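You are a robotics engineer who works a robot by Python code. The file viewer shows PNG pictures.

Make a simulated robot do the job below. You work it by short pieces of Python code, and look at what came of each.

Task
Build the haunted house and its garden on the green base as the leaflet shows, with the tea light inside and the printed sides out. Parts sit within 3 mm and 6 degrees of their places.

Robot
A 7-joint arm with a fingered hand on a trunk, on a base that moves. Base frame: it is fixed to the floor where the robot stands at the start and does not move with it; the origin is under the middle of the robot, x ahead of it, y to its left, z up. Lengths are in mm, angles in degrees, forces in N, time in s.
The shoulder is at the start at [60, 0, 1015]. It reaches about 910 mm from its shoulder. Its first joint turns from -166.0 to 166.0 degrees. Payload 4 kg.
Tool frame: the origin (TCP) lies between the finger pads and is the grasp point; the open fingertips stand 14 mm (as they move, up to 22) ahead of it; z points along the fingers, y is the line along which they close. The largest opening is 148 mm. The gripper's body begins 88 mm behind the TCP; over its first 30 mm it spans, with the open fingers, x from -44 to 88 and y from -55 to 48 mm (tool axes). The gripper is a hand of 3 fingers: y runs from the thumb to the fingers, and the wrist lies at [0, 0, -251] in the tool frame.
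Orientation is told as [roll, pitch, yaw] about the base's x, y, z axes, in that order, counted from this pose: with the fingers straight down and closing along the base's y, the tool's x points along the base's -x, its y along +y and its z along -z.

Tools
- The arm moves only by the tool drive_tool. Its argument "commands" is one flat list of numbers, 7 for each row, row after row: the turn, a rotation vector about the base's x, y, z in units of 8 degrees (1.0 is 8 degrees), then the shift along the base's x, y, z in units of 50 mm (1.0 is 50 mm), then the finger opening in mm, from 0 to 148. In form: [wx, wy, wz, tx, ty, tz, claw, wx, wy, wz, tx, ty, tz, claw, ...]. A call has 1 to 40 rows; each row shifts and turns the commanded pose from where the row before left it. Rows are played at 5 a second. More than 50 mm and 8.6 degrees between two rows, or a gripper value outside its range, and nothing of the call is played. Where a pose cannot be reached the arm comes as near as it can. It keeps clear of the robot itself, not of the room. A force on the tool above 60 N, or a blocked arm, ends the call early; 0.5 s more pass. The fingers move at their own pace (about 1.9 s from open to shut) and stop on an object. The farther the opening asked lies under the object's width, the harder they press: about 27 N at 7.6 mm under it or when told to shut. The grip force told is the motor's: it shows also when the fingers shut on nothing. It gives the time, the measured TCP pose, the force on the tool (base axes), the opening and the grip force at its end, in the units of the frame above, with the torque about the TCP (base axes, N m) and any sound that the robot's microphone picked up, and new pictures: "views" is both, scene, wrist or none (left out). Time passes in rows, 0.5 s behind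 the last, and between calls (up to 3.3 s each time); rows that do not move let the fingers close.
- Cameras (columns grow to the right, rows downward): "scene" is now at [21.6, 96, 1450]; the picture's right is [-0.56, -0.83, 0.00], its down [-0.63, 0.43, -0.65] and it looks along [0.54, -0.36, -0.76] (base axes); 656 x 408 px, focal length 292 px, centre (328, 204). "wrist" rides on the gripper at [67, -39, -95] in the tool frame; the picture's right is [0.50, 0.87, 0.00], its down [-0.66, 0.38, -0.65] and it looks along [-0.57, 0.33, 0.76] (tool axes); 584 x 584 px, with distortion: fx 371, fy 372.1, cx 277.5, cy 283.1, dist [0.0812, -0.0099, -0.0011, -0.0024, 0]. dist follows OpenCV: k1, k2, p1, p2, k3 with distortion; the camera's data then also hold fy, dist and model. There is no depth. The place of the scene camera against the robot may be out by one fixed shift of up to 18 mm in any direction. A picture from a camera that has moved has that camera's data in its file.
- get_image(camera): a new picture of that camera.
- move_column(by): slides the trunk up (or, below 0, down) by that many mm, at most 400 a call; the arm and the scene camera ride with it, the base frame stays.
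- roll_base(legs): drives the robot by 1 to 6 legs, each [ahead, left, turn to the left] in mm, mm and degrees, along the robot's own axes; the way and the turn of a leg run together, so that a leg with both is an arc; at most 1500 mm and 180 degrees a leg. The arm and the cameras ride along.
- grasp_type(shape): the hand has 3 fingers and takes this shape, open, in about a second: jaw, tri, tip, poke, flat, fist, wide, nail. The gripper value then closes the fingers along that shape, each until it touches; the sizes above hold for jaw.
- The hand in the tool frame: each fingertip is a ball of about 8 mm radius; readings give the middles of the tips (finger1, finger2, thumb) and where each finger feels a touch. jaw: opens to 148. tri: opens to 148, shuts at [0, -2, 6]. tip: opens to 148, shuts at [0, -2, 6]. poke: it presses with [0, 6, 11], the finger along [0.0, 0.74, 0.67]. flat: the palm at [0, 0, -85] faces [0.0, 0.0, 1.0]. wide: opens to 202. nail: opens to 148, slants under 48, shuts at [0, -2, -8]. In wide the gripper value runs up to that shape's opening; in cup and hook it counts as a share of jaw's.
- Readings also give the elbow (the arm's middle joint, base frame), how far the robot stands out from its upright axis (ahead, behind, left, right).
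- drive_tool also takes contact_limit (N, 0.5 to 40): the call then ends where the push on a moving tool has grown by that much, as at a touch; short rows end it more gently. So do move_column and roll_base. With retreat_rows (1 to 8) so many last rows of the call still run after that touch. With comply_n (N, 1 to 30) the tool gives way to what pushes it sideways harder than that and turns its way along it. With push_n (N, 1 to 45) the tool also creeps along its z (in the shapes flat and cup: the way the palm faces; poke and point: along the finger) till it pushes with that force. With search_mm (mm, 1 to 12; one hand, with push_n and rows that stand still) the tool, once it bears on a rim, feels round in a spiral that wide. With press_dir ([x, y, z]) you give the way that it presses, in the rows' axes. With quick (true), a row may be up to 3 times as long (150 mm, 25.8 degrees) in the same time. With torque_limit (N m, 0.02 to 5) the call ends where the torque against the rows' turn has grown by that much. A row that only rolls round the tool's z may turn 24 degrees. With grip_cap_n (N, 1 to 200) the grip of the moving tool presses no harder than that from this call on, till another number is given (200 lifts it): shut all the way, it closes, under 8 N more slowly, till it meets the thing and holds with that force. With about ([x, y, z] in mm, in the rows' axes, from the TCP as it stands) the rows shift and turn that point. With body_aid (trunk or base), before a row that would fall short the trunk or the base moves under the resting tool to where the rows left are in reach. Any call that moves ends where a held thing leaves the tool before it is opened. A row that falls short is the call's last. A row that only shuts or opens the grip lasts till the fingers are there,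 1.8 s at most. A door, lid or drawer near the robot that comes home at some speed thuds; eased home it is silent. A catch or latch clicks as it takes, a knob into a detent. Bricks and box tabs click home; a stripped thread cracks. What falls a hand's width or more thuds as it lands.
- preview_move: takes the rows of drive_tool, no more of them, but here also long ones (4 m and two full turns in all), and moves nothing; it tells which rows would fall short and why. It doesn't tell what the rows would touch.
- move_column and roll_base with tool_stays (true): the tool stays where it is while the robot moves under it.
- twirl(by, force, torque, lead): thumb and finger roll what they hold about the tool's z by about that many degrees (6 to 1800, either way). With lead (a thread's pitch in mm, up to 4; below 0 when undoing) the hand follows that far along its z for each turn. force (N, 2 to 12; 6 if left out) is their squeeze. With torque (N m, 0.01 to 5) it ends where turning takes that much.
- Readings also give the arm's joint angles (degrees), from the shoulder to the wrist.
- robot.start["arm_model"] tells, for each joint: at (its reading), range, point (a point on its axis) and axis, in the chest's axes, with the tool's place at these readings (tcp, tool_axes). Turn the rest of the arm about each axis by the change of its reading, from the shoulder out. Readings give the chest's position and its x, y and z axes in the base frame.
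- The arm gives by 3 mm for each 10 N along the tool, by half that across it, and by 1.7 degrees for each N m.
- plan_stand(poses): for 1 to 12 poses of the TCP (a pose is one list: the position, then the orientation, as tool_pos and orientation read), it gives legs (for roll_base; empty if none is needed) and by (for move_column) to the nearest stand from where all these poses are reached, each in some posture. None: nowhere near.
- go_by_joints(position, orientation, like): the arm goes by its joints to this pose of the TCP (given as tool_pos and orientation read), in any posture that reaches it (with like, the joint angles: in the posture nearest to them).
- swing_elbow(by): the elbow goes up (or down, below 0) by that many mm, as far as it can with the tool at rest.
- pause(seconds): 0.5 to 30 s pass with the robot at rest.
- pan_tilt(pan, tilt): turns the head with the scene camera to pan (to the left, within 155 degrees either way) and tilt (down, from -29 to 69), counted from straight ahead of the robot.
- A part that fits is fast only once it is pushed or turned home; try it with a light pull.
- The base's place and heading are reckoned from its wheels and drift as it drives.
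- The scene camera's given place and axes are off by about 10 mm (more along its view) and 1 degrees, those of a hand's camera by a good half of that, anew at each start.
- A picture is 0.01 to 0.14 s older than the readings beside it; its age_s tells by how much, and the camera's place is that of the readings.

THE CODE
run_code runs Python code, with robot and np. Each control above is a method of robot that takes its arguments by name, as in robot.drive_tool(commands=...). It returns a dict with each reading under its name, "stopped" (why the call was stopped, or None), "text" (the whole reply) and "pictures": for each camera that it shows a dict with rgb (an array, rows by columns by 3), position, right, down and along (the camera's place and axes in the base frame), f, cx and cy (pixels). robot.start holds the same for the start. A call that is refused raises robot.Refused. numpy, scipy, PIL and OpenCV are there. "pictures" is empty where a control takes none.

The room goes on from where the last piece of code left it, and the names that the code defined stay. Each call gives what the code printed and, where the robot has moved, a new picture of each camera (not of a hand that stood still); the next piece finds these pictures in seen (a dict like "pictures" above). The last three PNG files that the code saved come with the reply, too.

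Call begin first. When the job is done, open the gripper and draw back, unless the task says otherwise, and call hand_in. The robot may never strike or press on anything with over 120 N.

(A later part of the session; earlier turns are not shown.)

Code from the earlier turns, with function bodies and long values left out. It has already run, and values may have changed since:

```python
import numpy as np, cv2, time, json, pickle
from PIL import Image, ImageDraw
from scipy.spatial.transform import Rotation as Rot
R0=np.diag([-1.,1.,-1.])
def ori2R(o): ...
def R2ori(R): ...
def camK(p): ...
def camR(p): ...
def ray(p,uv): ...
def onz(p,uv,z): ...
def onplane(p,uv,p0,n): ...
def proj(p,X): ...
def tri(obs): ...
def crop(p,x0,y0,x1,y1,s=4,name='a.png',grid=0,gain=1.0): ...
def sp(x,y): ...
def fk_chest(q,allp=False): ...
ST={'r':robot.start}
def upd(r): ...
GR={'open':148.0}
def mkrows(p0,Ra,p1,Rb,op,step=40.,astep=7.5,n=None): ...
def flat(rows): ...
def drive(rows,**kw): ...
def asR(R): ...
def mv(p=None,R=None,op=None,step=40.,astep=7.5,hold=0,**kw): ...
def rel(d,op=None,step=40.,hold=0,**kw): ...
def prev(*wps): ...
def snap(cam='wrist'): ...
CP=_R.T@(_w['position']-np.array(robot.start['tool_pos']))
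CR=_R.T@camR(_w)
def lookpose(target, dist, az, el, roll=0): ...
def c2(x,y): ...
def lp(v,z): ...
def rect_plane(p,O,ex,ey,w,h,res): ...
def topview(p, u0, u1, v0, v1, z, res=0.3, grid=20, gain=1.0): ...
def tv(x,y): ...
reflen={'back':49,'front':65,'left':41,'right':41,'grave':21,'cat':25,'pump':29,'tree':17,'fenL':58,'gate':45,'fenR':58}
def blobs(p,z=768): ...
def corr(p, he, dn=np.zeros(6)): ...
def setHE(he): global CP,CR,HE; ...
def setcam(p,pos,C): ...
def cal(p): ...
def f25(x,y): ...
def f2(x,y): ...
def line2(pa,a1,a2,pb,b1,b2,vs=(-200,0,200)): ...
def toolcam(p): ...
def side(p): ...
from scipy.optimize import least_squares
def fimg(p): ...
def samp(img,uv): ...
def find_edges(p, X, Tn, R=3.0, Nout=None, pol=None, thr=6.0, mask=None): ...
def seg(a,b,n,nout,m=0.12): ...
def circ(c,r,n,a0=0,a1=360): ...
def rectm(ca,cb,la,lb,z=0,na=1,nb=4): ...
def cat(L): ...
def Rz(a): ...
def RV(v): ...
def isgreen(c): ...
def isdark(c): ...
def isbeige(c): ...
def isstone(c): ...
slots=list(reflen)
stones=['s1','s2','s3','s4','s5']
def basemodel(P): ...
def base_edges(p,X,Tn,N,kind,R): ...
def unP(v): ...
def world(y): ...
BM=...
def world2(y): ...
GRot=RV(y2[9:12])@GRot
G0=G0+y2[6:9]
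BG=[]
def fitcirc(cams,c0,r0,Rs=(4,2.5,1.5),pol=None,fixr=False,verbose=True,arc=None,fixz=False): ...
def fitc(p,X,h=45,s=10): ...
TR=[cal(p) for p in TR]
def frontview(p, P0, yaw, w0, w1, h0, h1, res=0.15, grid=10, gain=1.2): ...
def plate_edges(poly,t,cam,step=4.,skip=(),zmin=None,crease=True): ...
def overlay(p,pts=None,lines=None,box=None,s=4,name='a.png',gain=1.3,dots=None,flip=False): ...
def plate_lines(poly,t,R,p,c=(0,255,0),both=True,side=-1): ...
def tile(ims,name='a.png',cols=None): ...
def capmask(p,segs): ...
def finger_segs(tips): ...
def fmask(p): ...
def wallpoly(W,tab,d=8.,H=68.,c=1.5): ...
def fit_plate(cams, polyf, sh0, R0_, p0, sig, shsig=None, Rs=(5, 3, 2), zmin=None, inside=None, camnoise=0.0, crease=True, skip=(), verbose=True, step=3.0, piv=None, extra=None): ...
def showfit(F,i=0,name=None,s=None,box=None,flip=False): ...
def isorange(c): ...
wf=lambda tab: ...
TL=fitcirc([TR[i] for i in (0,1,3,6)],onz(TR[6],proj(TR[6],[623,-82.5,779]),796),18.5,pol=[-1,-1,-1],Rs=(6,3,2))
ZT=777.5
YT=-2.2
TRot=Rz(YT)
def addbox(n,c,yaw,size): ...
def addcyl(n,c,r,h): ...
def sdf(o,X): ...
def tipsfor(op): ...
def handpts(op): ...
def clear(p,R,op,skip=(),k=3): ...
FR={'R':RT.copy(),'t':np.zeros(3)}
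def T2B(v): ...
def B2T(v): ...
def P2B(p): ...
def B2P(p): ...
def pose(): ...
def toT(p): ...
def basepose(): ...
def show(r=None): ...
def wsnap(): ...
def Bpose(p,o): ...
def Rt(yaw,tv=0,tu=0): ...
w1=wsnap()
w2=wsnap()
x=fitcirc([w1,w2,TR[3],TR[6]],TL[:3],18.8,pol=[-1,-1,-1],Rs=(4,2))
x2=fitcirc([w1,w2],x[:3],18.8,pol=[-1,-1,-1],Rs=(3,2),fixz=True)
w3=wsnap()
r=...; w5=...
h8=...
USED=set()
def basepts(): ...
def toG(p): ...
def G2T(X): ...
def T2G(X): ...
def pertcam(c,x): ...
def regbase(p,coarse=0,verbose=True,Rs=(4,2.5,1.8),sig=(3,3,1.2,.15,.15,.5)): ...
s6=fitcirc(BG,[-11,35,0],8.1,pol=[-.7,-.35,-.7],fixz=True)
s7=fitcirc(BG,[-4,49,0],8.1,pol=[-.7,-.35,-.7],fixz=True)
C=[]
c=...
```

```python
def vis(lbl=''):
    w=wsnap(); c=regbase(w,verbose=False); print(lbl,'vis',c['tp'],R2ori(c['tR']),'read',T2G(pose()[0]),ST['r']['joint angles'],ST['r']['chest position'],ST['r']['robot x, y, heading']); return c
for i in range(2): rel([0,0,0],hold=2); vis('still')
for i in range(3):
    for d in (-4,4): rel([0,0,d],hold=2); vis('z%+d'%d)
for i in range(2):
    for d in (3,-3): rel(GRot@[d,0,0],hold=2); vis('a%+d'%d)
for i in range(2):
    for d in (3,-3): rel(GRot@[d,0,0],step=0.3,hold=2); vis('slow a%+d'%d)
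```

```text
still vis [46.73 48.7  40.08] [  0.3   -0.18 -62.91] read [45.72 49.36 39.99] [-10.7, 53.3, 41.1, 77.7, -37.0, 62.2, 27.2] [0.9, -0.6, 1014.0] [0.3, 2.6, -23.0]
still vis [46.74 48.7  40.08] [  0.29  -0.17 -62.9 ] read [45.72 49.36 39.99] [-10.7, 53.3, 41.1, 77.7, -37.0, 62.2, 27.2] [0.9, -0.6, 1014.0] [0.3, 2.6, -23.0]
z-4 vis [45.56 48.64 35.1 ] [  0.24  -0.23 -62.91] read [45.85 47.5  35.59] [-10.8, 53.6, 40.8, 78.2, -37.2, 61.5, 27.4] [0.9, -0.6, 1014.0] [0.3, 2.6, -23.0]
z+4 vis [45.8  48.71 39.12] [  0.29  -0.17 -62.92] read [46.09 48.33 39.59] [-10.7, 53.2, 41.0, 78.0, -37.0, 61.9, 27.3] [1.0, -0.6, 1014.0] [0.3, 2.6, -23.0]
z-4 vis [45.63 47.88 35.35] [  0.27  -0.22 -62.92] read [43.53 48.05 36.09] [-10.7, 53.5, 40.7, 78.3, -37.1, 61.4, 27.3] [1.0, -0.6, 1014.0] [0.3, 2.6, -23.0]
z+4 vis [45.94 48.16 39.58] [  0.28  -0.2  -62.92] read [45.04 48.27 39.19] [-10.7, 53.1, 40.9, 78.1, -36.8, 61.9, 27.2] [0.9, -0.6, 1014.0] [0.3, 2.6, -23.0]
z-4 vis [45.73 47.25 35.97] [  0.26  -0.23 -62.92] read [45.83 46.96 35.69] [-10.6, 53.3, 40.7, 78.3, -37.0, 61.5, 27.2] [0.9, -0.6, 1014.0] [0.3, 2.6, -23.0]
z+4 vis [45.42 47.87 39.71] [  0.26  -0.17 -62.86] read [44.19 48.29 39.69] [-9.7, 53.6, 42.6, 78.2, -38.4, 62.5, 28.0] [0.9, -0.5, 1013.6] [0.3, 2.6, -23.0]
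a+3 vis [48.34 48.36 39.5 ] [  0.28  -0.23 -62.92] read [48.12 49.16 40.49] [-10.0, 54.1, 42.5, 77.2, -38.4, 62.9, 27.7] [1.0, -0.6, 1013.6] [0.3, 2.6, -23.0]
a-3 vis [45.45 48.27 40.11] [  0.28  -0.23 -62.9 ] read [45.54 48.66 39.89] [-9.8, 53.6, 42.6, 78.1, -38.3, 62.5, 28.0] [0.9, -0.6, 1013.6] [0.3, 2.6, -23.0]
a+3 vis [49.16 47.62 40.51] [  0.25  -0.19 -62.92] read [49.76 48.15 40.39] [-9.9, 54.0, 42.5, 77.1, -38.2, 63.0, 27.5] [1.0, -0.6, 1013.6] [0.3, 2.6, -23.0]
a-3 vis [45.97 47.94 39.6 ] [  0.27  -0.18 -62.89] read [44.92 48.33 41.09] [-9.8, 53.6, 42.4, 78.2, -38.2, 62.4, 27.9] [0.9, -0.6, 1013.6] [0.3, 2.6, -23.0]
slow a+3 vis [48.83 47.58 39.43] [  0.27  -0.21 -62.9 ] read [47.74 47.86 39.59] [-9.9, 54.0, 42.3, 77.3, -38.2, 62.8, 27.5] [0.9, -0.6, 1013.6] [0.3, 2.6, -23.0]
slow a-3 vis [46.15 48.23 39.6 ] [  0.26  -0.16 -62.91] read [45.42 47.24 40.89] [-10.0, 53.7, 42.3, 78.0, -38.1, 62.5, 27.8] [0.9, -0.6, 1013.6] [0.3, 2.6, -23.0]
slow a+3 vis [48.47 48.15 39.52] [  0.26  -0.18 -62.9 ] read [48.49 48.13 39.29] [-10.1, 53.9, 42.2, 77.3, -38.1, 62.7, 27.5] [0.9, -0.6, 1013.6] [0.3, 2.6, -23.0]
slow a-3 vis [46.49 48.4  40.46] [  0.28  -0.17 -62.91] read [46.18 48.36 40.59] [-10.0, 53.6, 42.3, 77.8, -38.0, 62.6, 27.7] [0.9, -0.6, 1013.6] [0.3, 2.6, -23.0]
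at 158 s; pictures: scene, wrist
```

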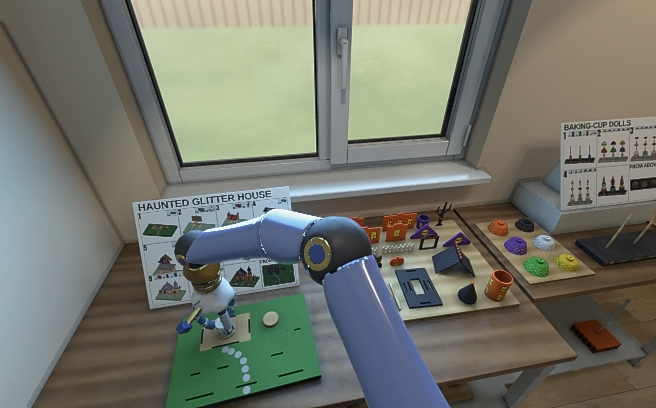

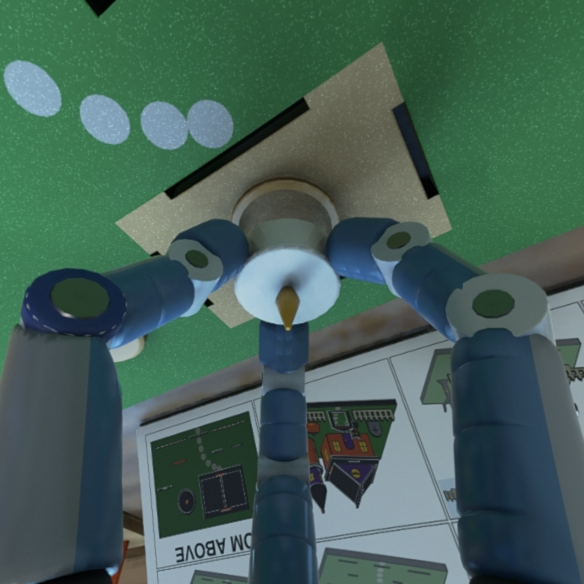

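```python
rel(GRot@[1.65,-0.4,-17],step=5,hold=2); c=vis()
d=np.array([47.55,47.77])-c['tp'][:2]; 
r=rel(GRot@[d[0]*.6,d[1]*.6,15.6-c['tp'][2]],step=1,contact_limit=2.5,hold=2); show(); c=vis()
w=c['kin']; print('light in hand',fitcirc([toolcam(w)],[0,0,0.2],18.8,pol=[-1,-1,-1],fixr=True))
crop(w,180,150,400,370,4)
```

```text
vis [48.13 48.13 24.47] [  0.23  -0.21 -62.91] read [48.33 47.65 25.89] [-10.4, 55.0, 41.3, 77.9, -38.6, 61.0, 27.9] [0.9, -0.6, 1013.6] [0.3, 2.6, -23.0]
STOPPED stopped in row 9: the force on the tool changed by as much as was asked; the commanded pose now lies on the row's line, as far along as the tool got
t 161.2 pos [519.86 317.41 798.6 ] ori [  0.4  -0.2 -59.8] F [0.33 0.25 1.5 ] Tq [-0.    0.03 -0.02] open 33.2 grip 7.7 stop stopped in row 9: the force on the tool changed by as much as was asked; the commanded pose now lies on the row's line, as far along as the tool got q [-10.6, 55.6, 40.9, 78.1, -38.8, 60.3, 28.1] ('touch', [[16.0, 11.7, 6.3], [-15.8, 10.0, 6.0], [0.6, -18.2, 5.7]])
 vis [47.63 48.05 17.74] [  0.21  -0.22 -62.92] read [46.68 47.8  19.19] [-10.6, 55.6, 40.9, 78.1, -38.8, 60.3, 28.1] [0.8, -0.6, 1013.6] [0.3, 2.6, -23.0]
circle [-0.63  1.32  0.57 18.8 ] med 0.13987859788424123 n 37
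light in hand [-0.63  1.32  0.57 18.8 ]
at 161 s; pictures: scene, wrist, a.png
```

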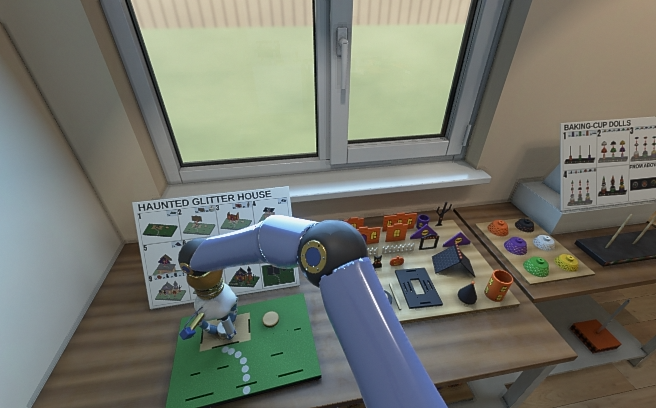

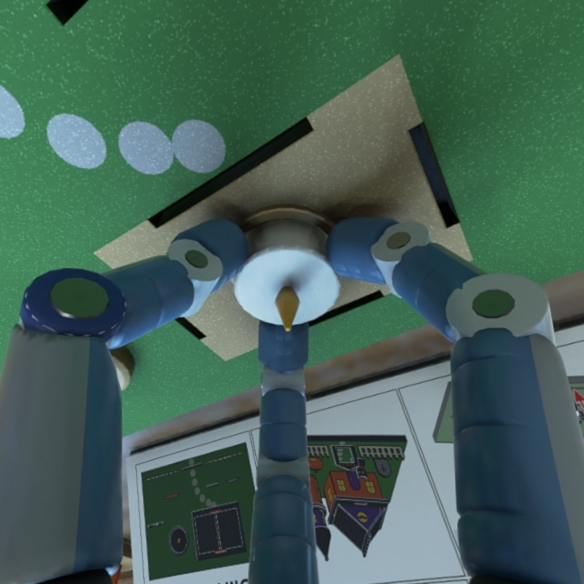

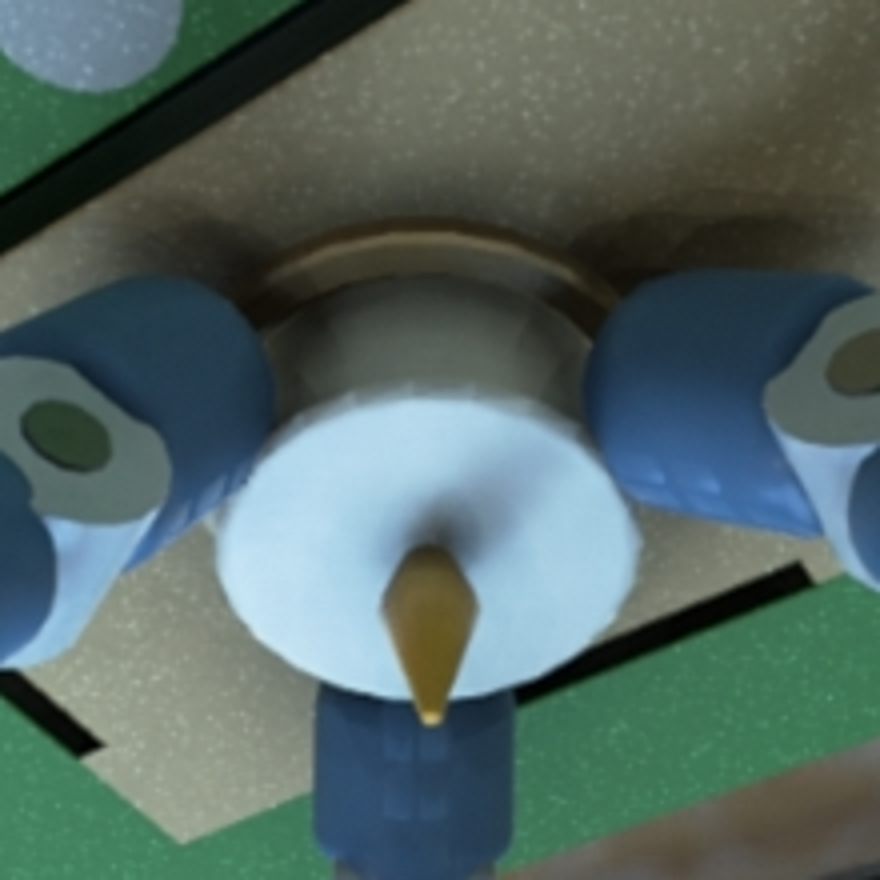

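```python
r=rel([0,0,0],op=48,hold=3); show()
rel([0,0,40],step=10,hold=2); w=wsnap(); c=regbase(w)
x1=fitcirc([c],[48,48,16.5],18.8,pol=[-1,-1,-1],fixr=True)
mv(G2T([20,30,70]),Rt(-10),op=80,hold=2); w=wsnap(); c2_=regbase(w)
x=fitcirc([c,c2_],x1[:3],18.8,pol=[-1,-1,-1])
tile([fitc_ for fitc_ in [Image.fromarray(fitc(c,[48,48,8],70,5)),Image.fromarray(fitc(c2_,[48,48,8],70,5))]])
```

```text
t 162.9 pos [519.47 317.57 798.5 ] ori [  0.4  -0.2 -59.8] F [-0.27 -0.05  0.51] Tq [-0.    0.01  0.03] open 47.6 grip 0.0 stop None q [-10.7, 55.5, 40.9, 78.2, -38.8, 60.2, 28.2]
reg [ 0.07 -0.52  0.6   0.    0.03  0.05] sd [0.1  0.18 0.08 0.06 0.03 0.02] n [100, 65, 25, 27] med 0.16
circle [49.69 47.38 15.54 18.8 ] med 0.1694079267365173 n 49
reg [-0.56  0.15 -0.99  0.03 -0.04  0.05] sd [0.1  0.13 0.12 0.04 0.04 0.02] n [162, 56, 26, 36] med 0.12
circle [48.78 47.92 17.13 18.62] med 0.24070879220254418 n 93
at 166 s; pictures: scene, wrist, a.png
```

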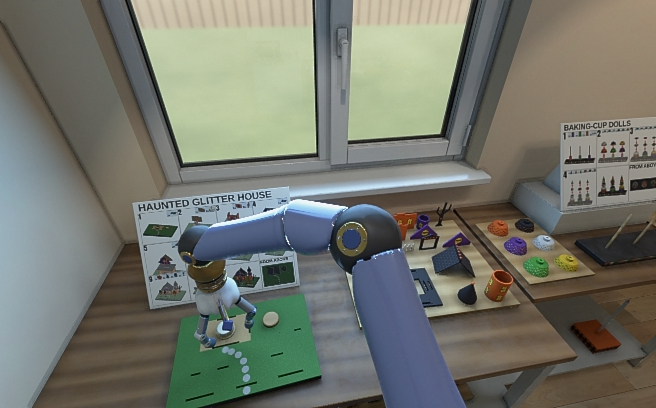

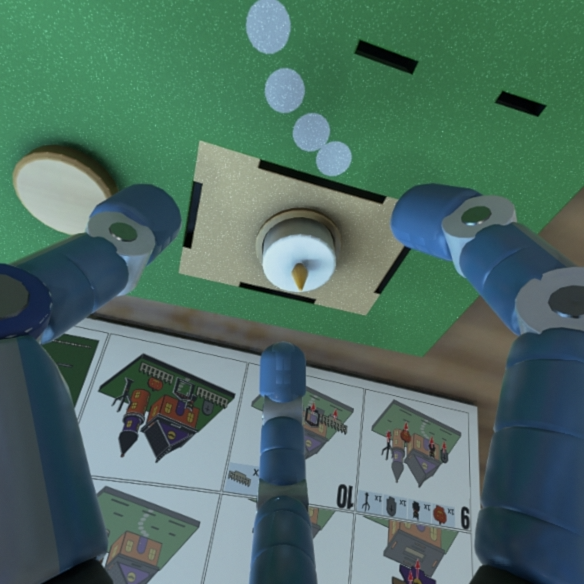

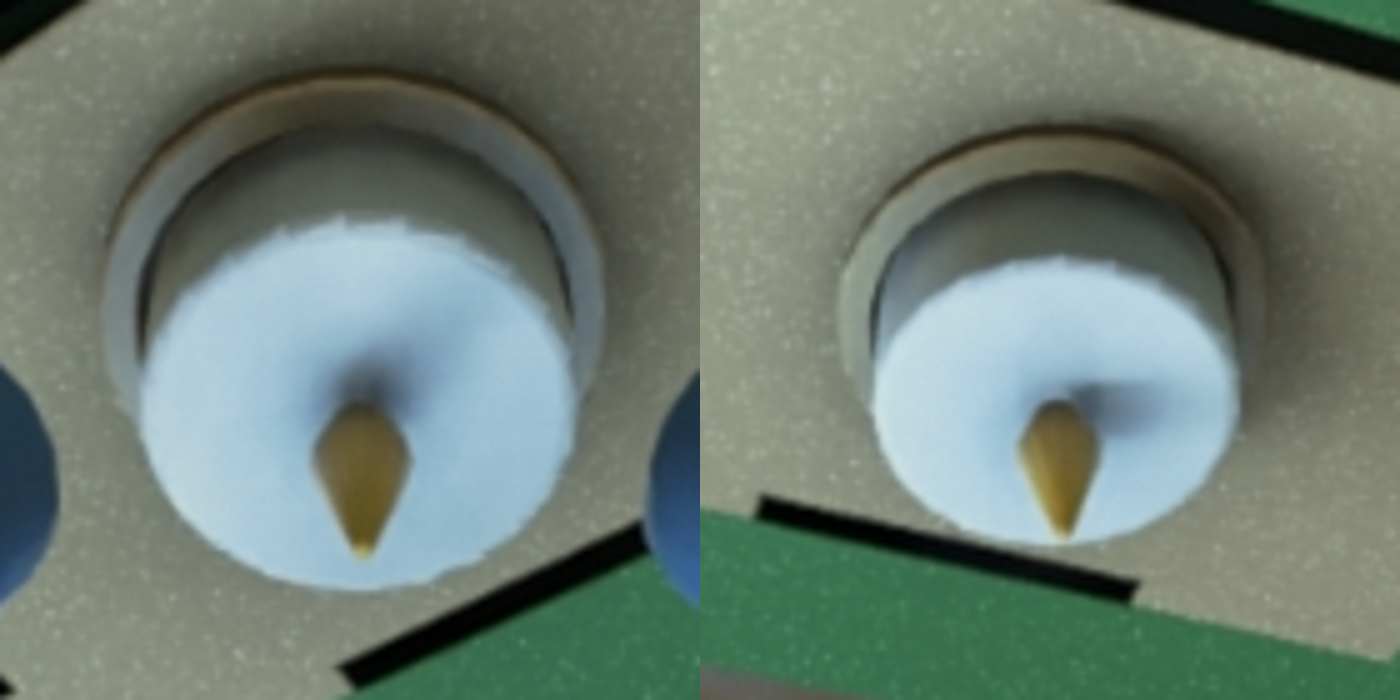

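```python
addcyl('light',G2T([48,48,0]),19,33)
h9=r'''
CMD={'p':None,'R':None}   # commanded pose in the odometry frame
def resync():
    r=ST['r']; CMD['p']=np.array(r['tool_pos'],float); CMD['R']=ori2R(r['orientation'])
def cpose(): return B2P(CMD['p']),FR['R'].T@CMD['R']
def drive(rows,**kw):
    r=None
    for i in range(0,len(rows),40):
        rr=rows[i:i+40]; p0=CMD['p'].copy()
        r=upd(robot.drive_tool(commands=flat(rr),**kw))
        for x in rr: CMD['p']=CMD['p']+np.array(x[3:6])*50; CMD['R']=RV(np.array(x[:3])*8)@CMD['R']
        if r['stopped']:
            if not r['stopped'].startswith('stopped in row') or 'as was asked' not in r['stopped']: print('STOPPED',r['stopped'])
            d=CMD['p']-p0; m=np.array(r['tool_pos'])
            if 'on the row' in r['stopped'] and np.linalg.norm(d)>0 and not np.any(np.array(rr)[:,:3]) and np.linalg.matrix_rank(np.array(rr)[:,3:6],1e-6)==1:
                d/=np.linalg.norm(d); CMD['p']=p0+d*((m-p0)@d)
            else: resync()
            break
        elif any(k in kw for k in('push_n','comply_n','search_mm')): resync()
        else:
            e=np.linalg.norm(CMD['p']-r['tool_pos']); ea=np.degrees(Rot.from_matrix(CMD['R']@ori2R(r['orientation']).T).magnitude())
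            if (e>4.5 or ea>1.5) and not any(rr[-1][:6]): print('pose off by %.1f mm %.1f deg'%(e,ea))
    return r
def mv(p=None,R=None,op=None,step=40.,astep=7.5,hold=0,**kw):
    p0,Ra=cpose(); Rb=Ra if R is None else asR(R); p=p0 if p is None else np.array(p,float)
    if op is not None: GR['open']=op
    rows=mkrows(p0,Ra,p,Rb,GR['open'],step,astep)
    if R is None: rows=[[0,0,0]+x[3:] for x in rows]
    return drive(rows+[[0]*6+[GR['open']]]*hold,**kw)
def rel(d,**kw): return mv(cpose()[0]+np.array(d,float),None,**kw)
def prev(*wps):
    p0,Ra=cpose();rows=[]
    for p,R in wps:
        Rb=asR(R);rows+=mkrows(p0,Ra,p,Rb,GR['open'],1e4,170);p0=np.array(p,float);Ra=Rb
    return robot.preview_move(commands=flat(rows))['text'].split('fingertips at')[0].strip()
def wsnap():
    p=snap(); p['tips']=ST['r']['fingertips']; q=cal(p); q['cp'],q['cR']=cpose(); return q
def ccam(p): 
    q=setcam(p,p['cp']+p['cR']@CP,p['cR']@CR); q['tp']=p['cp']; q['tR']=p['cR']; return q
def sync(n=3):
    # mean of a few readings taken after tiny moves gives the commanded pose
    resync(); P=[];Q=[]
    for i in range(n):
        rel([0,0,1.5*(-1)**i],hold=1); w=wsnap(); P.append(P2B(w['tp'])-CMD['p']); Q.append(FR['R']@w['tR'])
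    if n%2: rel([0,0,-1.5])
    CMD['p']=CMD['p']+np.mean(P,0); CMD['R']=Rot.from_matrix(Q).mean().as_matrix()
def roll(legs,**kw):
    r=upd(robot.roll_base(legs=[[float(x) for x in l] for l in legs],**kw)); resync(); print('base',basepose(),r['stopped']); return r
def column(by):
    r=upd(robot.move_column(by=float(by))); resync(); print('chest',r['chest position'],r['trunk travel left (down, up)'],r['stopped']); return r
def goto(u,v,h=0.,**kw):
    b=basepose(); d=Rz(-b[2])@[u-b[0],v-b[1],0]; return roll([[d[0],d[1],h-b[2]]],**kw)
'''
open('h9.py','w').write(h9); exec(h9); resync()
Fb=fit_plate([TR[i] for i in (0,1,2,3,4,5)],wf(48),[119.5,70,4],TRot,np.array([815,-265,777.5]),np.array([5,5,1,.2,.5,.3]),np.array([1,.3,.3]),zmin=30,inside=isorange,camnoise=0.6,Rs=(6,3,2)); print(Fb['p'],Rot.from_matrix(Fb['R']).as_euler('xyz',degrees=True))
Fs2=fit_plate([TR[i] for i in (0,1,3)],wf(40),[70.5,70,4],TRot,np.array([822,-97,777.5]),np.array([5,5,1,.2,.5,.3]),np.array([1,.3,.3]),zmin=30,inside=isorange,camnoise=0.6,Rs=(6,3,2)); print(Fs2['p'])
tile([showfit(Fb,2,s=5,flip=True),showfit(Fs2,2,s=5,flip=True)])
mv([450,150,990],Rt(-60),op=40); mv([430,0,1000],Rt(-90)); show()
```

```text
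fit d [-4.01 -0.38  0.61 -0.01  1.43  0.08] sd [0.83 0.34 0.48 0.1  0.4  0.21] shape [119.5   70.05   4.76] n [57, 79, 61, 77, 79, 80] med px 0.14 inl 0.97
[ 810.97 -265.22  778.11] [-0.01  1.43 -2.12]
fit d [-2.96  0.08  0.45  0.    0.5   0.06] sd [1.23 0.41 0.63 0.13 0.46 0.25] shape [70.5  70.04  4.39] n [17, 45, 48] med px 0.17 inl 0.96
[819.05 -96.81 777.95]
t 169.3 pos [ 431.63    4.08 1001.1 ] ori [  0.    0.5 -90. ] F [0.33 0.25 0.3 ] Tq [-0.   -0.02 -0.01] open 39.7 grip 0.1 stop None q [44.9, 6.1, 48.0, 109.3, -4.4, 66.6, 4.8]
at 169 s; pictures: scene, wrist
```

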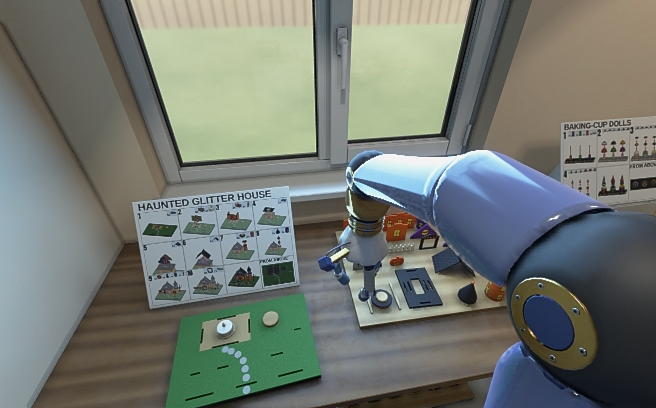

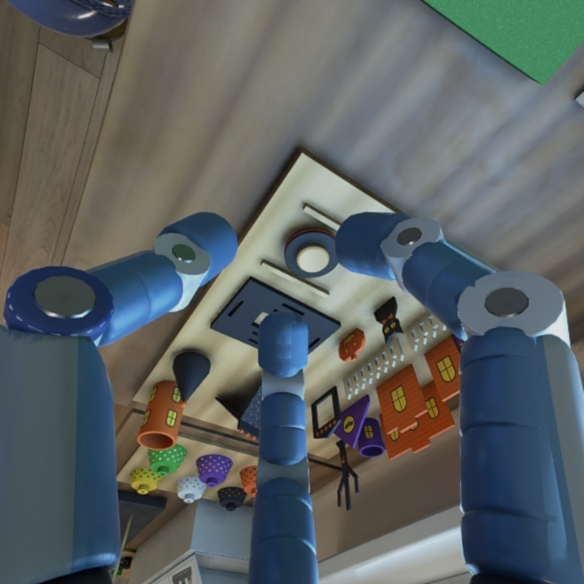

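```python
column(60)
goto(0,-265)
print(ST['r']['text'])
sync(); show()
mv([560,-265,950],Rt(-90),hold=2); w=wsnap()
F=fit_plate([w],wf(40),[70.5,70,4],TRot,np.array([761.4,-234,777.5]),np.array([8,8,.7,.2,.2,1]),np.array([.1,.2,.2]),zmin=0,inside=isorange,Rs=(10,6,3,2)); print(F['p'],Rot.from_matrix(F['R']).as_euler('xyz',degrees=True)); showfit(F,0,'a.png')
```

```text
chest [0.2, -0.0, 1071.7] [-510.0, 80.0] None
base [   2.21 -263.51    1.1 ] None
t: 172.9
tool_pos: [302.5, -402.8, 1061.2]
orientation: [0.1, 0.4, -112.2]
force: [-0.2, 0.3, -1.0]
torque: [0.02, 0.01, 0.01]
opening: 39.7
finger_force: 0.1
shape: jaw
fingertips: [[24.3, 14.1, 5.5], [-23.7, 14.0, 5.5], [-0.2, -28.4, 6.2]]
joint angles: [48.0, 6.4, 51.6, 108.9, -5.1, 67.2, 5.5]
elbow: [8.3, -315.3, 1402.8]
trunk travel left (down, up): [-507.0, 83.0]
robot x, y, heading: [-100.5, -243.6, -21.8]
stands out: [481.0, 323.0, 324.0, 305.0]
chest position: [-97.8, -244.6, 1072.4]
chest axes: [[0.9272, -0.3745, 0.0001], [0.3745, 0.9272, 0.0001], [-0.0002, 0.0, 1.0]]
head pan, tilt: [-10.0, 35.1]
t 175.3 pos [ 437.31 -255.03 1061.5 ] ori [  0.1   0.4 -89.3] F [-0.02  0.32 -0.6 ] Tq [-0.    0.01 -0.01] open 39.7 grip 0.1 stop None q [48.0, 6.5, 51.4, 108.8, -5.2, 67.2, 5.3]
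fit d [-0.02  0.4  -0.56 -0.01  0.    0.07] sd [0.41 0.08 0.42 0.18 0.16 0.28] shape [70.46 69.99  4.  ] n [30] med px 0.05 inl 1.00
[ 761.39 -233.6   776.94] [-0.01  0.   -2.13]
at 177 s; pictures: scene, wrist, a.png
```

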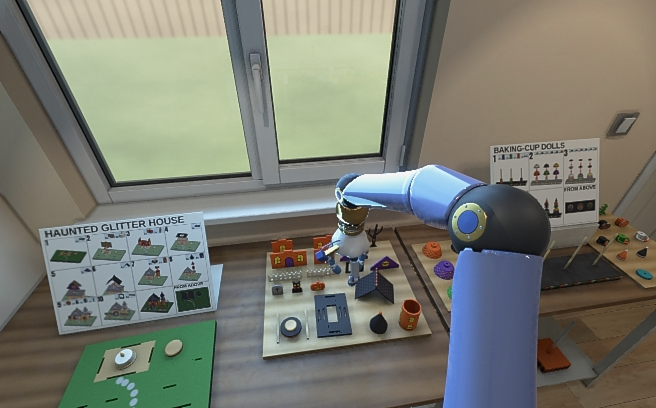

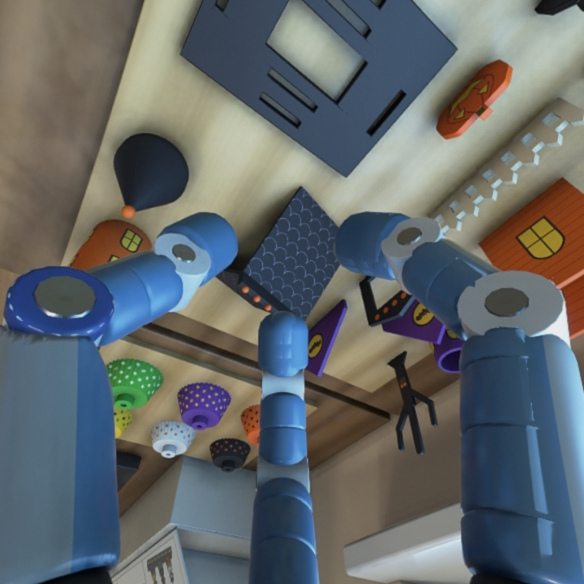

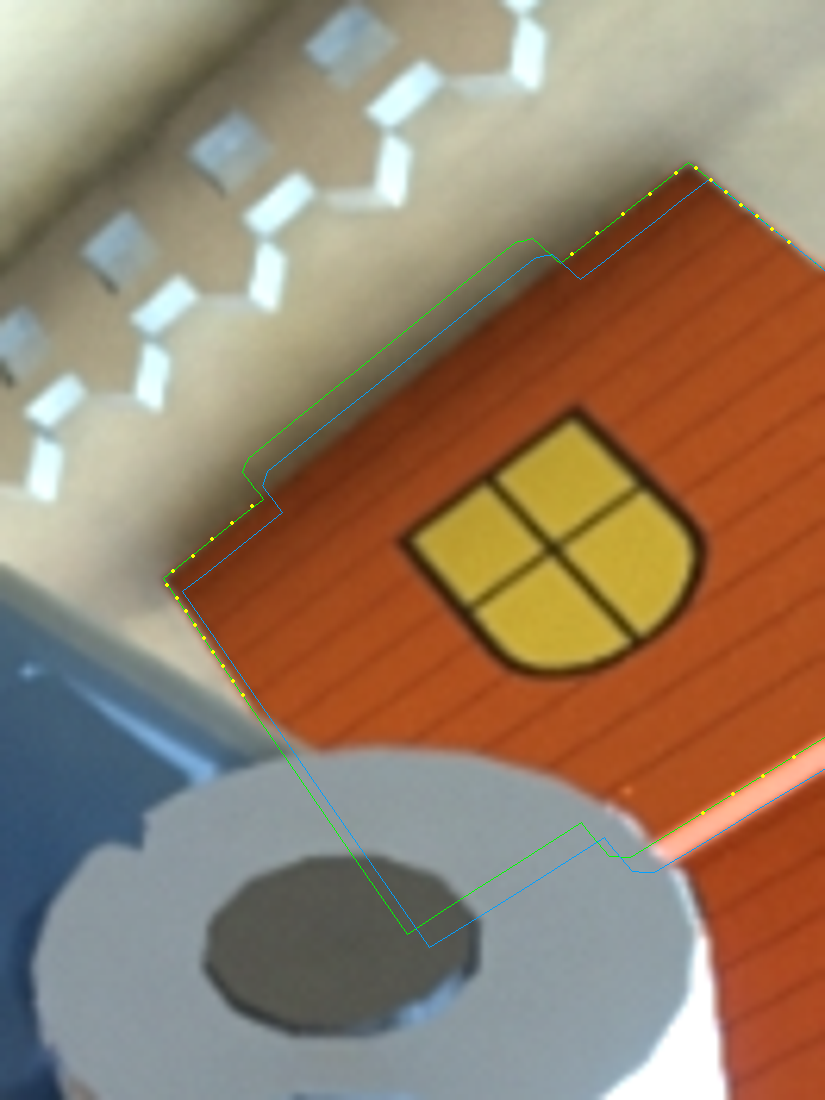

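```python
mv([480,-265,980],Rt(-90))
goto(54,-265); show()
sync()
for tv_ in (0,-6,-8,-10,-12):
    print(tv_,prev(([700,-265,900],Rt(-92.2,tv_-5)),([812,-265,872],Rt(-92.2,tv_)),([812,-265,842],Rt(-92.2,tv_))))
```

```text
base [  56.01 -268.79   -0.3 ] None
t 179.4 pos [ 533.59 -279.17  978.1 ] ori [ -0.1  -0.2 -90.8] F [0.2 0.3 0. ] Tq [0.   0.02 0.  ] open 39.4 grip 0.1 stop None q [39.7, 22.3, 46.7, 108.3, -19.3, 57.6, 16.0]
0 would fall short: row 2, 3 (row 2: the arm is stretched; short by 29.0 mm and 1.0 degrees; no clear posture reaches the last pose from here; it does with the base 100.0 mm ahead and 0.0 to the left; it does with the tool turned by [10.0, -28.0, 0.0] degrees about the base axes; with body_aid the robot looks for a place from which the rows are in reach)
-6 would fall short: row 2, 3 (row 2: the arm is stretched; short by 6.0 mm and 0.0 degrees; no clear posture reaches the last pose from here; it does with the base 100.0 mm ahead and 0.0 to the left; it does with the tool turned by [-6.0, -14.0, 0.0] degrees about the base axes; with body_aid the robot looks for a place from which the rows are in reach)
-8 every row is in reach
-10 every row is in reach
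-12 every row is in reach
at 182 s; pictures: scene, wrist
```

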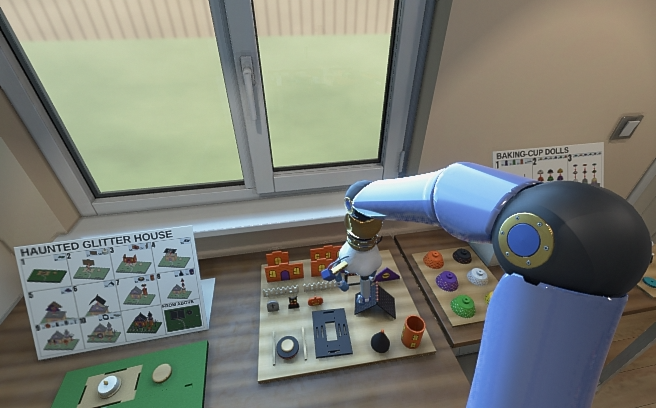

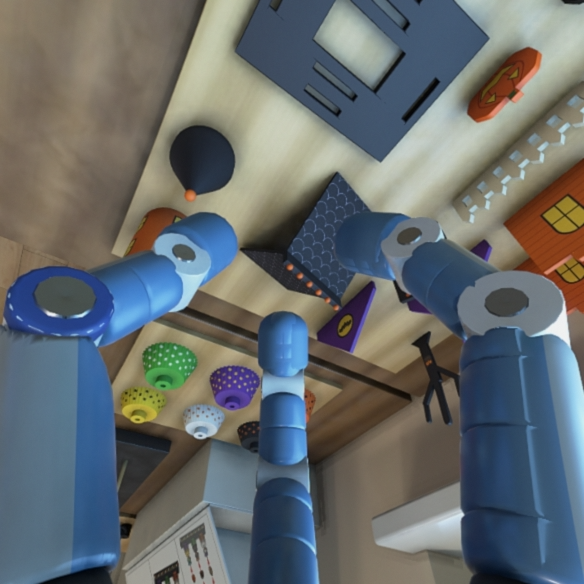

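```python
h10=r'''
def grasp_pose(Pp,Rp,gy,gz,Rtool,yoff=-2.8):
    return Pp+Rp@[0,gy,gz]-Rtool@[0,yoff,6.]
def rep(F,lbl=''): print(lbl,F['p'],Rot.from_matrix(F['R']).as_euler('xyz',degrees=True))
'''
open('h10.py','w').write(h10); exec(h10)
Pb=np.array([812.3,-265.2,777.5]); addbox('back',Pb,YT,[4,120,77])
Rg=TRot@Rt(-90,-9); pg=grasp_pose(Pb,TRot,0,60,Rg); print(pg,clear(pg,Rg,30,['back','tray']))
mv([700,-265,930],TRot@Rt(-90,-15),op=30,hold=2); wa=wsnap()
mv(pg+[-40,0,45],TRot@Rt(-90,-12),hold=2); wb=wsnap(); show()
mv(pg+[0,0,32],Rg,step=10,hold=3); wc=wsnap(); show()
F=fit_plate([wa,wb,wc],wf(48),[119.5,70,4],TRot,Pb,np.array([4,4,.7,.2,.5,.7]),np.array([.5,.2,.2]),zmin=0,inside=isorange,camnoise=.5,Rs=(8,4,2)); rep(F)
tile([showfit(F,i,s=2.2,box=[200,80,584,480]) for i in (1,2)])
```

```text
[ 814.13 -265.27  843.86] [(2.7, 'side1'), (26.5, 'gable1'), (49.4, 'tubeP')]
pose off by 5.1 mm 0.4 deg
t 184.8 pos [ 770.59 -267.42  891.8 ] ori [ 11.8   0.  -91.9] F [ 0.6  -0.26 -0.13] Tq [-0.   -0.02  0.01] open 29.9 grip 0.0 stop None q [15.8, 58.5, 34.2, 60.2, -34.9, 58.2, 19.3]
t 186.5 pos [ 813.66 -264.53  876.7 ] ori [  9.2   0.2 -92. ] F [ 0.68 -0.28  0.07] Tq [ 0.02  0.01 -0.02] open 29.9 grip 0.0 stop None q [6.8, 74.4, 33.7, 26.6, -34.0, 74.2, 9.7]
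fit d [ 2.59  1.15  0.03 -0.26 -0.68  0.08] sd [0.4  0.33 0.49 0.05 0.13 0.05] shape [118.7   70.06   3.85] n [83, 102, 55] med px 0.12 inl 0.91
 [ 814.93 -264.15  777.53] [-0.26 -0.68 -2.11]
at 187 s; pictures: scene, wrist, a.png
```

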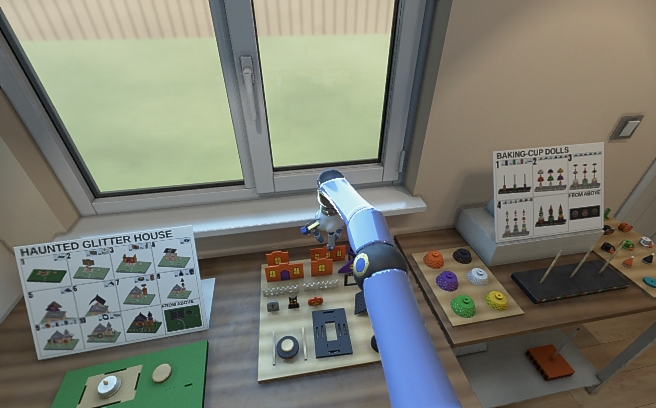

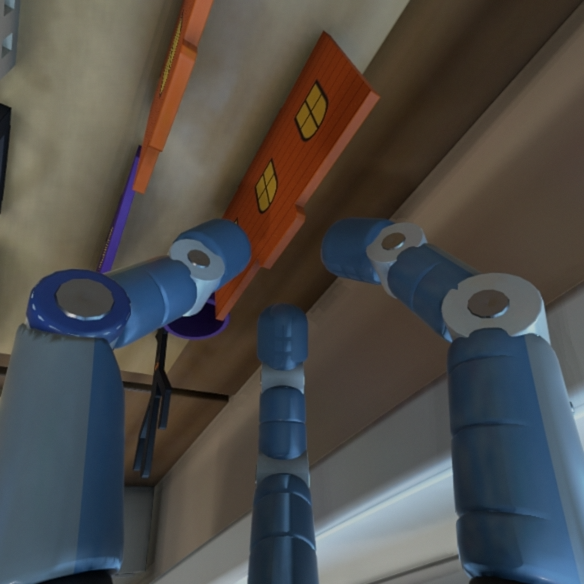

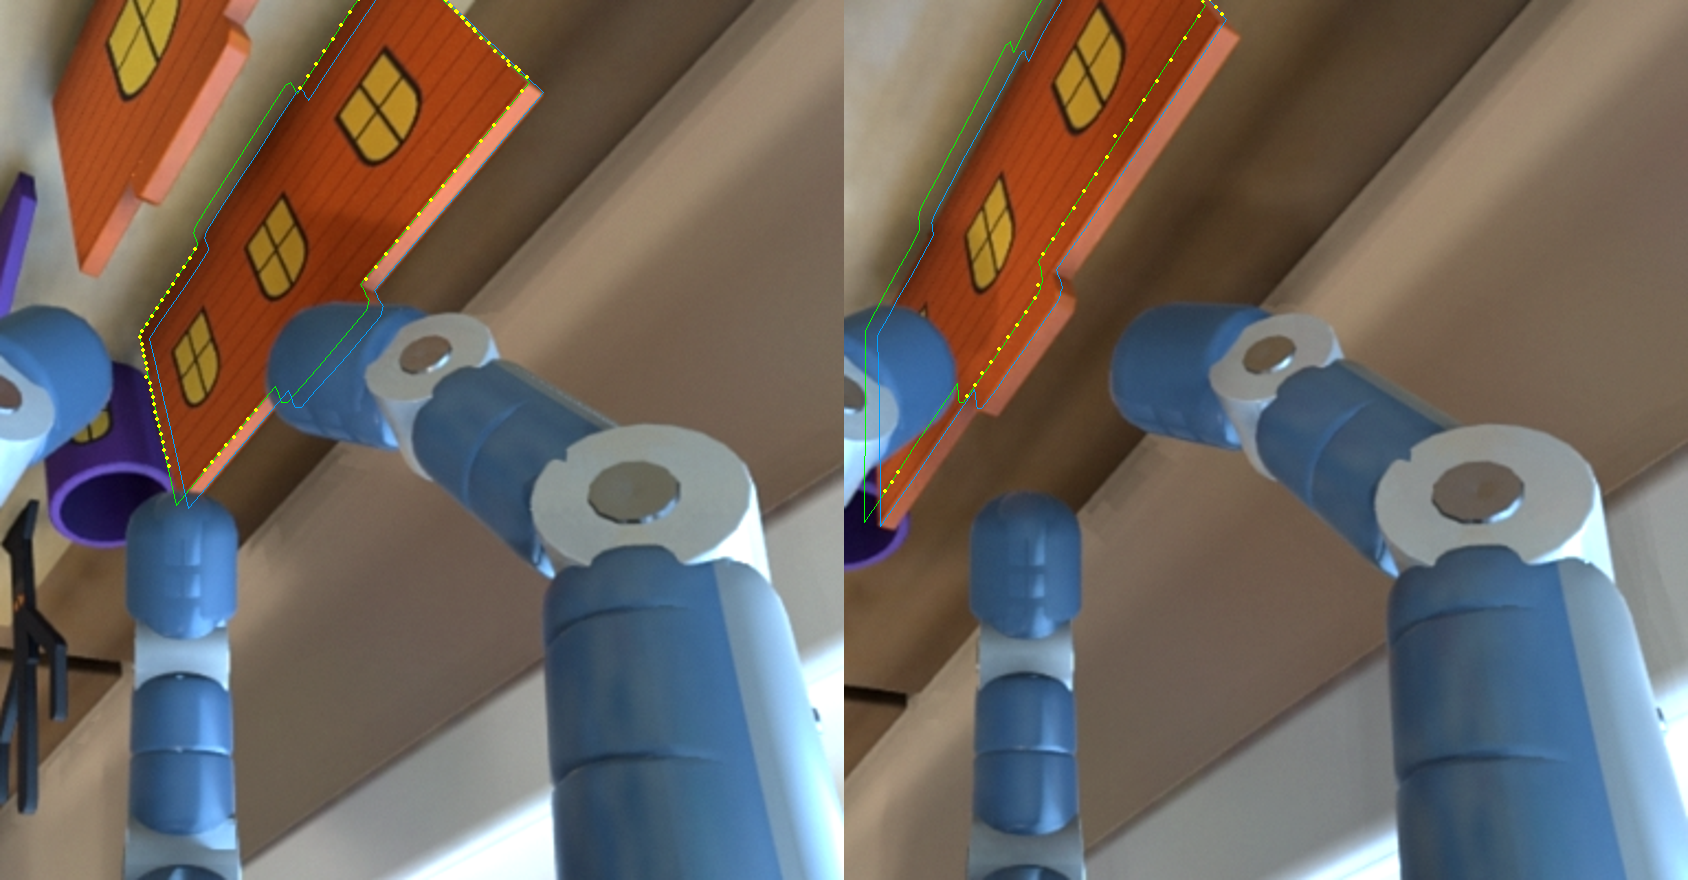

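```python
h11=r'''
def settle(s=0.5):
    r=upd(robot.pause(seconds=s)); return r
def wsnap(wait=0.5):
    if wait: settle(wait)
    p=snap(); p['tips']=ST['r']['fingertips']; q=cal(p); q['cp'],q['cR']=cpose(); q['F']=B2T(ST['r'].get('mean force',ST['r']['force'])); return q
'''
open('h11.py','w').write(h11); exec(h11)
for w in (wa,wb,wc): print(w['raw']['tp']-w['cp'],2*w['tp']-w['raw']['tp']-w['cp'])
wd=wsnap(); print(wd['tp']-wd['cp'])
for w in (wa,wb,wc,wd):
    F=fit_plate([w],wf(48),[119.5,70,4],TRot,Pb+[4,0,0],np.array([4,4,.3,.2,.3,.7]),np.array([.2,.2,.2]),zmin=0,inside=isorange,Rs=(10,5,2)); rep(F)
showfit(F,0,'a.png',s=3,box=[180,10,420,350])
```

```text
[ 0.36 -1.15  0.2 ] [ 1.46 -2.75  0.86]
[-3.53 -2.15  2.94] [-1.33 -1.7   3.49]
[-0.46  0.74  0.84] [0.72 0.27 1.42]
[0.16 0.45 1.19]
fit d [ 0.24  0.94 -0.16 -0.18 -0.16  0.27] sd [0.28 0.09 0.26 0.08 0.21 0.17] shape [119.38  69.94   4.14] n [82] med px 0.14 inl 0.98
 [ 816.57 -264.27  777.34] [-0.18 -0.16 -1.93]
fit d [-0.8  -0.16 -0.32 -0.13 -0.44  0.23] sd [0.16 0.1  0.23 0.08 0.11 0.07] shape [119.35  69.86   3.81] n [102] med px 0.11 inl 0.90
 [ 815.5  -265.33  777.18] [-0.13 -0.44 -1.97]
fit d [ 0.19  0.74 -0.26 -0.15 -0.32  0.08] sd [0.11 0.12 0.28 0.06 0.09 0.05] shape [119.38  69.81   3.82] n [91] med px 0.09 inl 0.91
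 [ 816.51 -264.47  777.24] [-0.15 -0.32 -2.12]
fit d [-0.02  0.79 -0.17 -0.17 -0.33  0.09] sd [0.1  0.12 0.25 0.06 0.08 0.05] shape [119.42  69.85   3.79] n [94] med px 0.10 inl 0.89
 [ 816.31 -264.41  777.33] [-0.17 -0.33 -2.11]
at 187 s; pictures: scene, wrist, a.png
```

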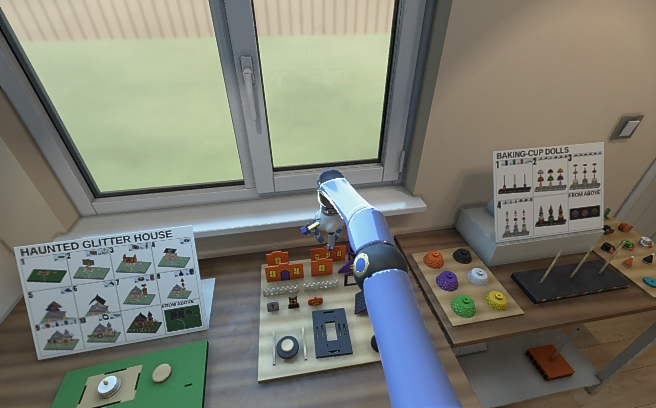

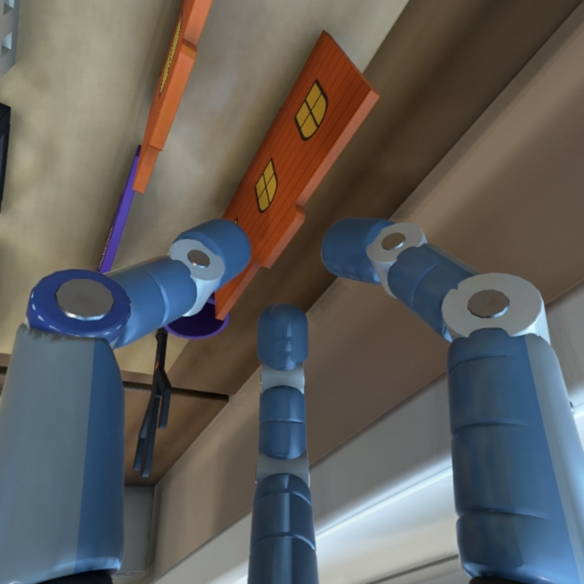

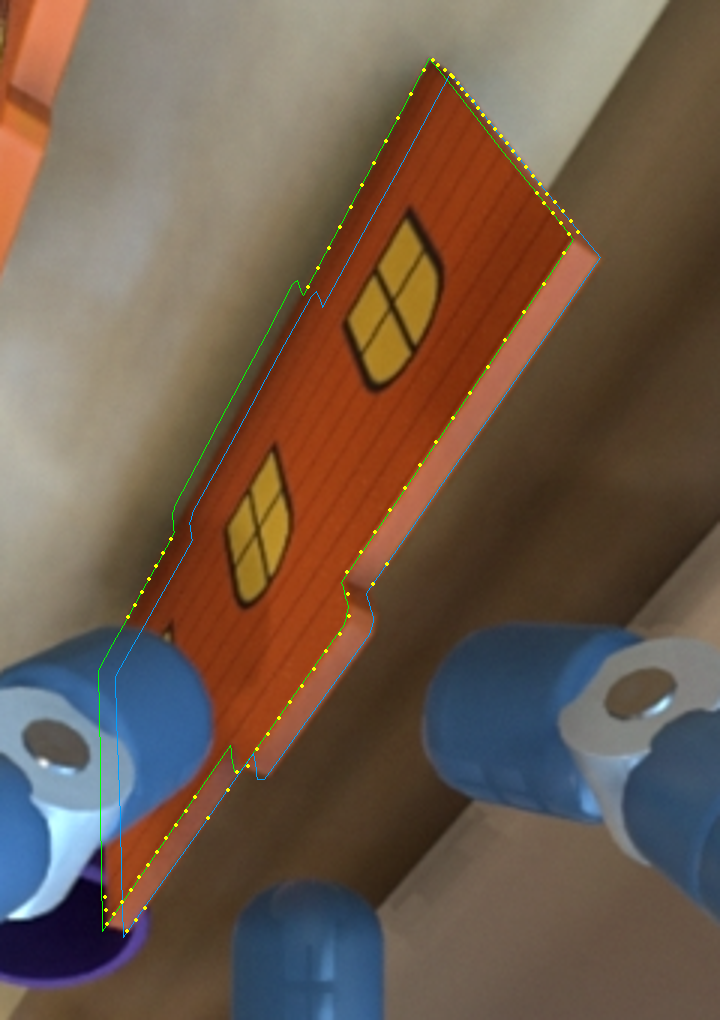

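```python
Pb=np.array([816.1,-264.7,777.4]); addbox('back',Pb,YT,[4,120,77])
pg=grasp_pose(Pb,TRot,0,60,Rg); print(pg,clear(pg,Rg,30,['back','tray']))
mv(pg+[-.7,0,30],Rg,step=10,hold=2)
r=mv(pg+[-.7,0,0],step=5,contact_limit=3,hold=1); show(); w1=wsnap(); print(w1['tp']-w1['cp'])
if not r['stopped']:
    r=rel([0,0,0],op=0,hold=4,grip_cap_n=10); show(); print(r['fingertips']); w2=wsnap()
    for w in (w1,w2):
        F=fit_plate([w],wf(48),[119.4,69.9,3.8],TRot,Pb,np.array([2,2,.5,.3,1.5,.7]),np.array([.05,.05,.05]),zmin=0,inside=isorange,Rs=(6,3,2)); rep(F)
    showfit(F,0,'a.png',s=3,box=[180,10,480,400])
```

```text
[ 817.93 -264.77  843.76] [(5.1, 'side1'), (28.8, 'gable1'), (50.7, 'tubeP')]
t 189.3 pos [ 816.3  -264.61  844.5 ] ori [  9.2   0.1 -92. ] F [-0.05  0.63 -0.6 ] Tq [ 0.03  0.01 -0.01] open 29.9 grip 0.1 stop None q [6.0, 78.1, 33.0, 24.3, -33.9, 72.3, 9.2]
[-0.19  0.37  1.11]
t 191.8 pos [ 816.21 -264.65  844.5 ] ori [  9.2   0.1 -92. ] F [-0.27  0.12  0.37] Tq [-0.01 -0.01 -0.02] open 2.5 grip 10.4 stop None q [6.0, 78.1, 33.0, 24.2, -33.9, 72.3, 9.2] ('touch', [[2.6, 2.0, 5.1], [-3.2, 2.7, 5.1], [0.5, -5.5, 7.5]])
[[6.3, 4.6, 4.3], [-6.1, 5.2, 5.8], [0.5, -10.0, 5.7]]
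fit d [ 0.14  0.18 -1.51 -0.11 -0.14  0.14] sd [0.07 0.06 0.14 0.05 0.06 0.04] shape [119.39  69.88   3.81] n [100] med px 0.09 inl 0.96
 [ 816.25 -264.53  775.89] [-0.11 -0.14 -2.06]
fit d [ 0.16  0.35 -0.05  0.63  1.27  0.56] sd [0.18 0.07 0.46 0.07 0.13 0.06] shape [119.4   69.9    3.81] n [80] med px 0.09 inl 0.95
 [ 816.27 -264.36  777.35] [ 0.64  1.27 -1.63]
at 192 s; pictures: scene, wrist, a.png
```

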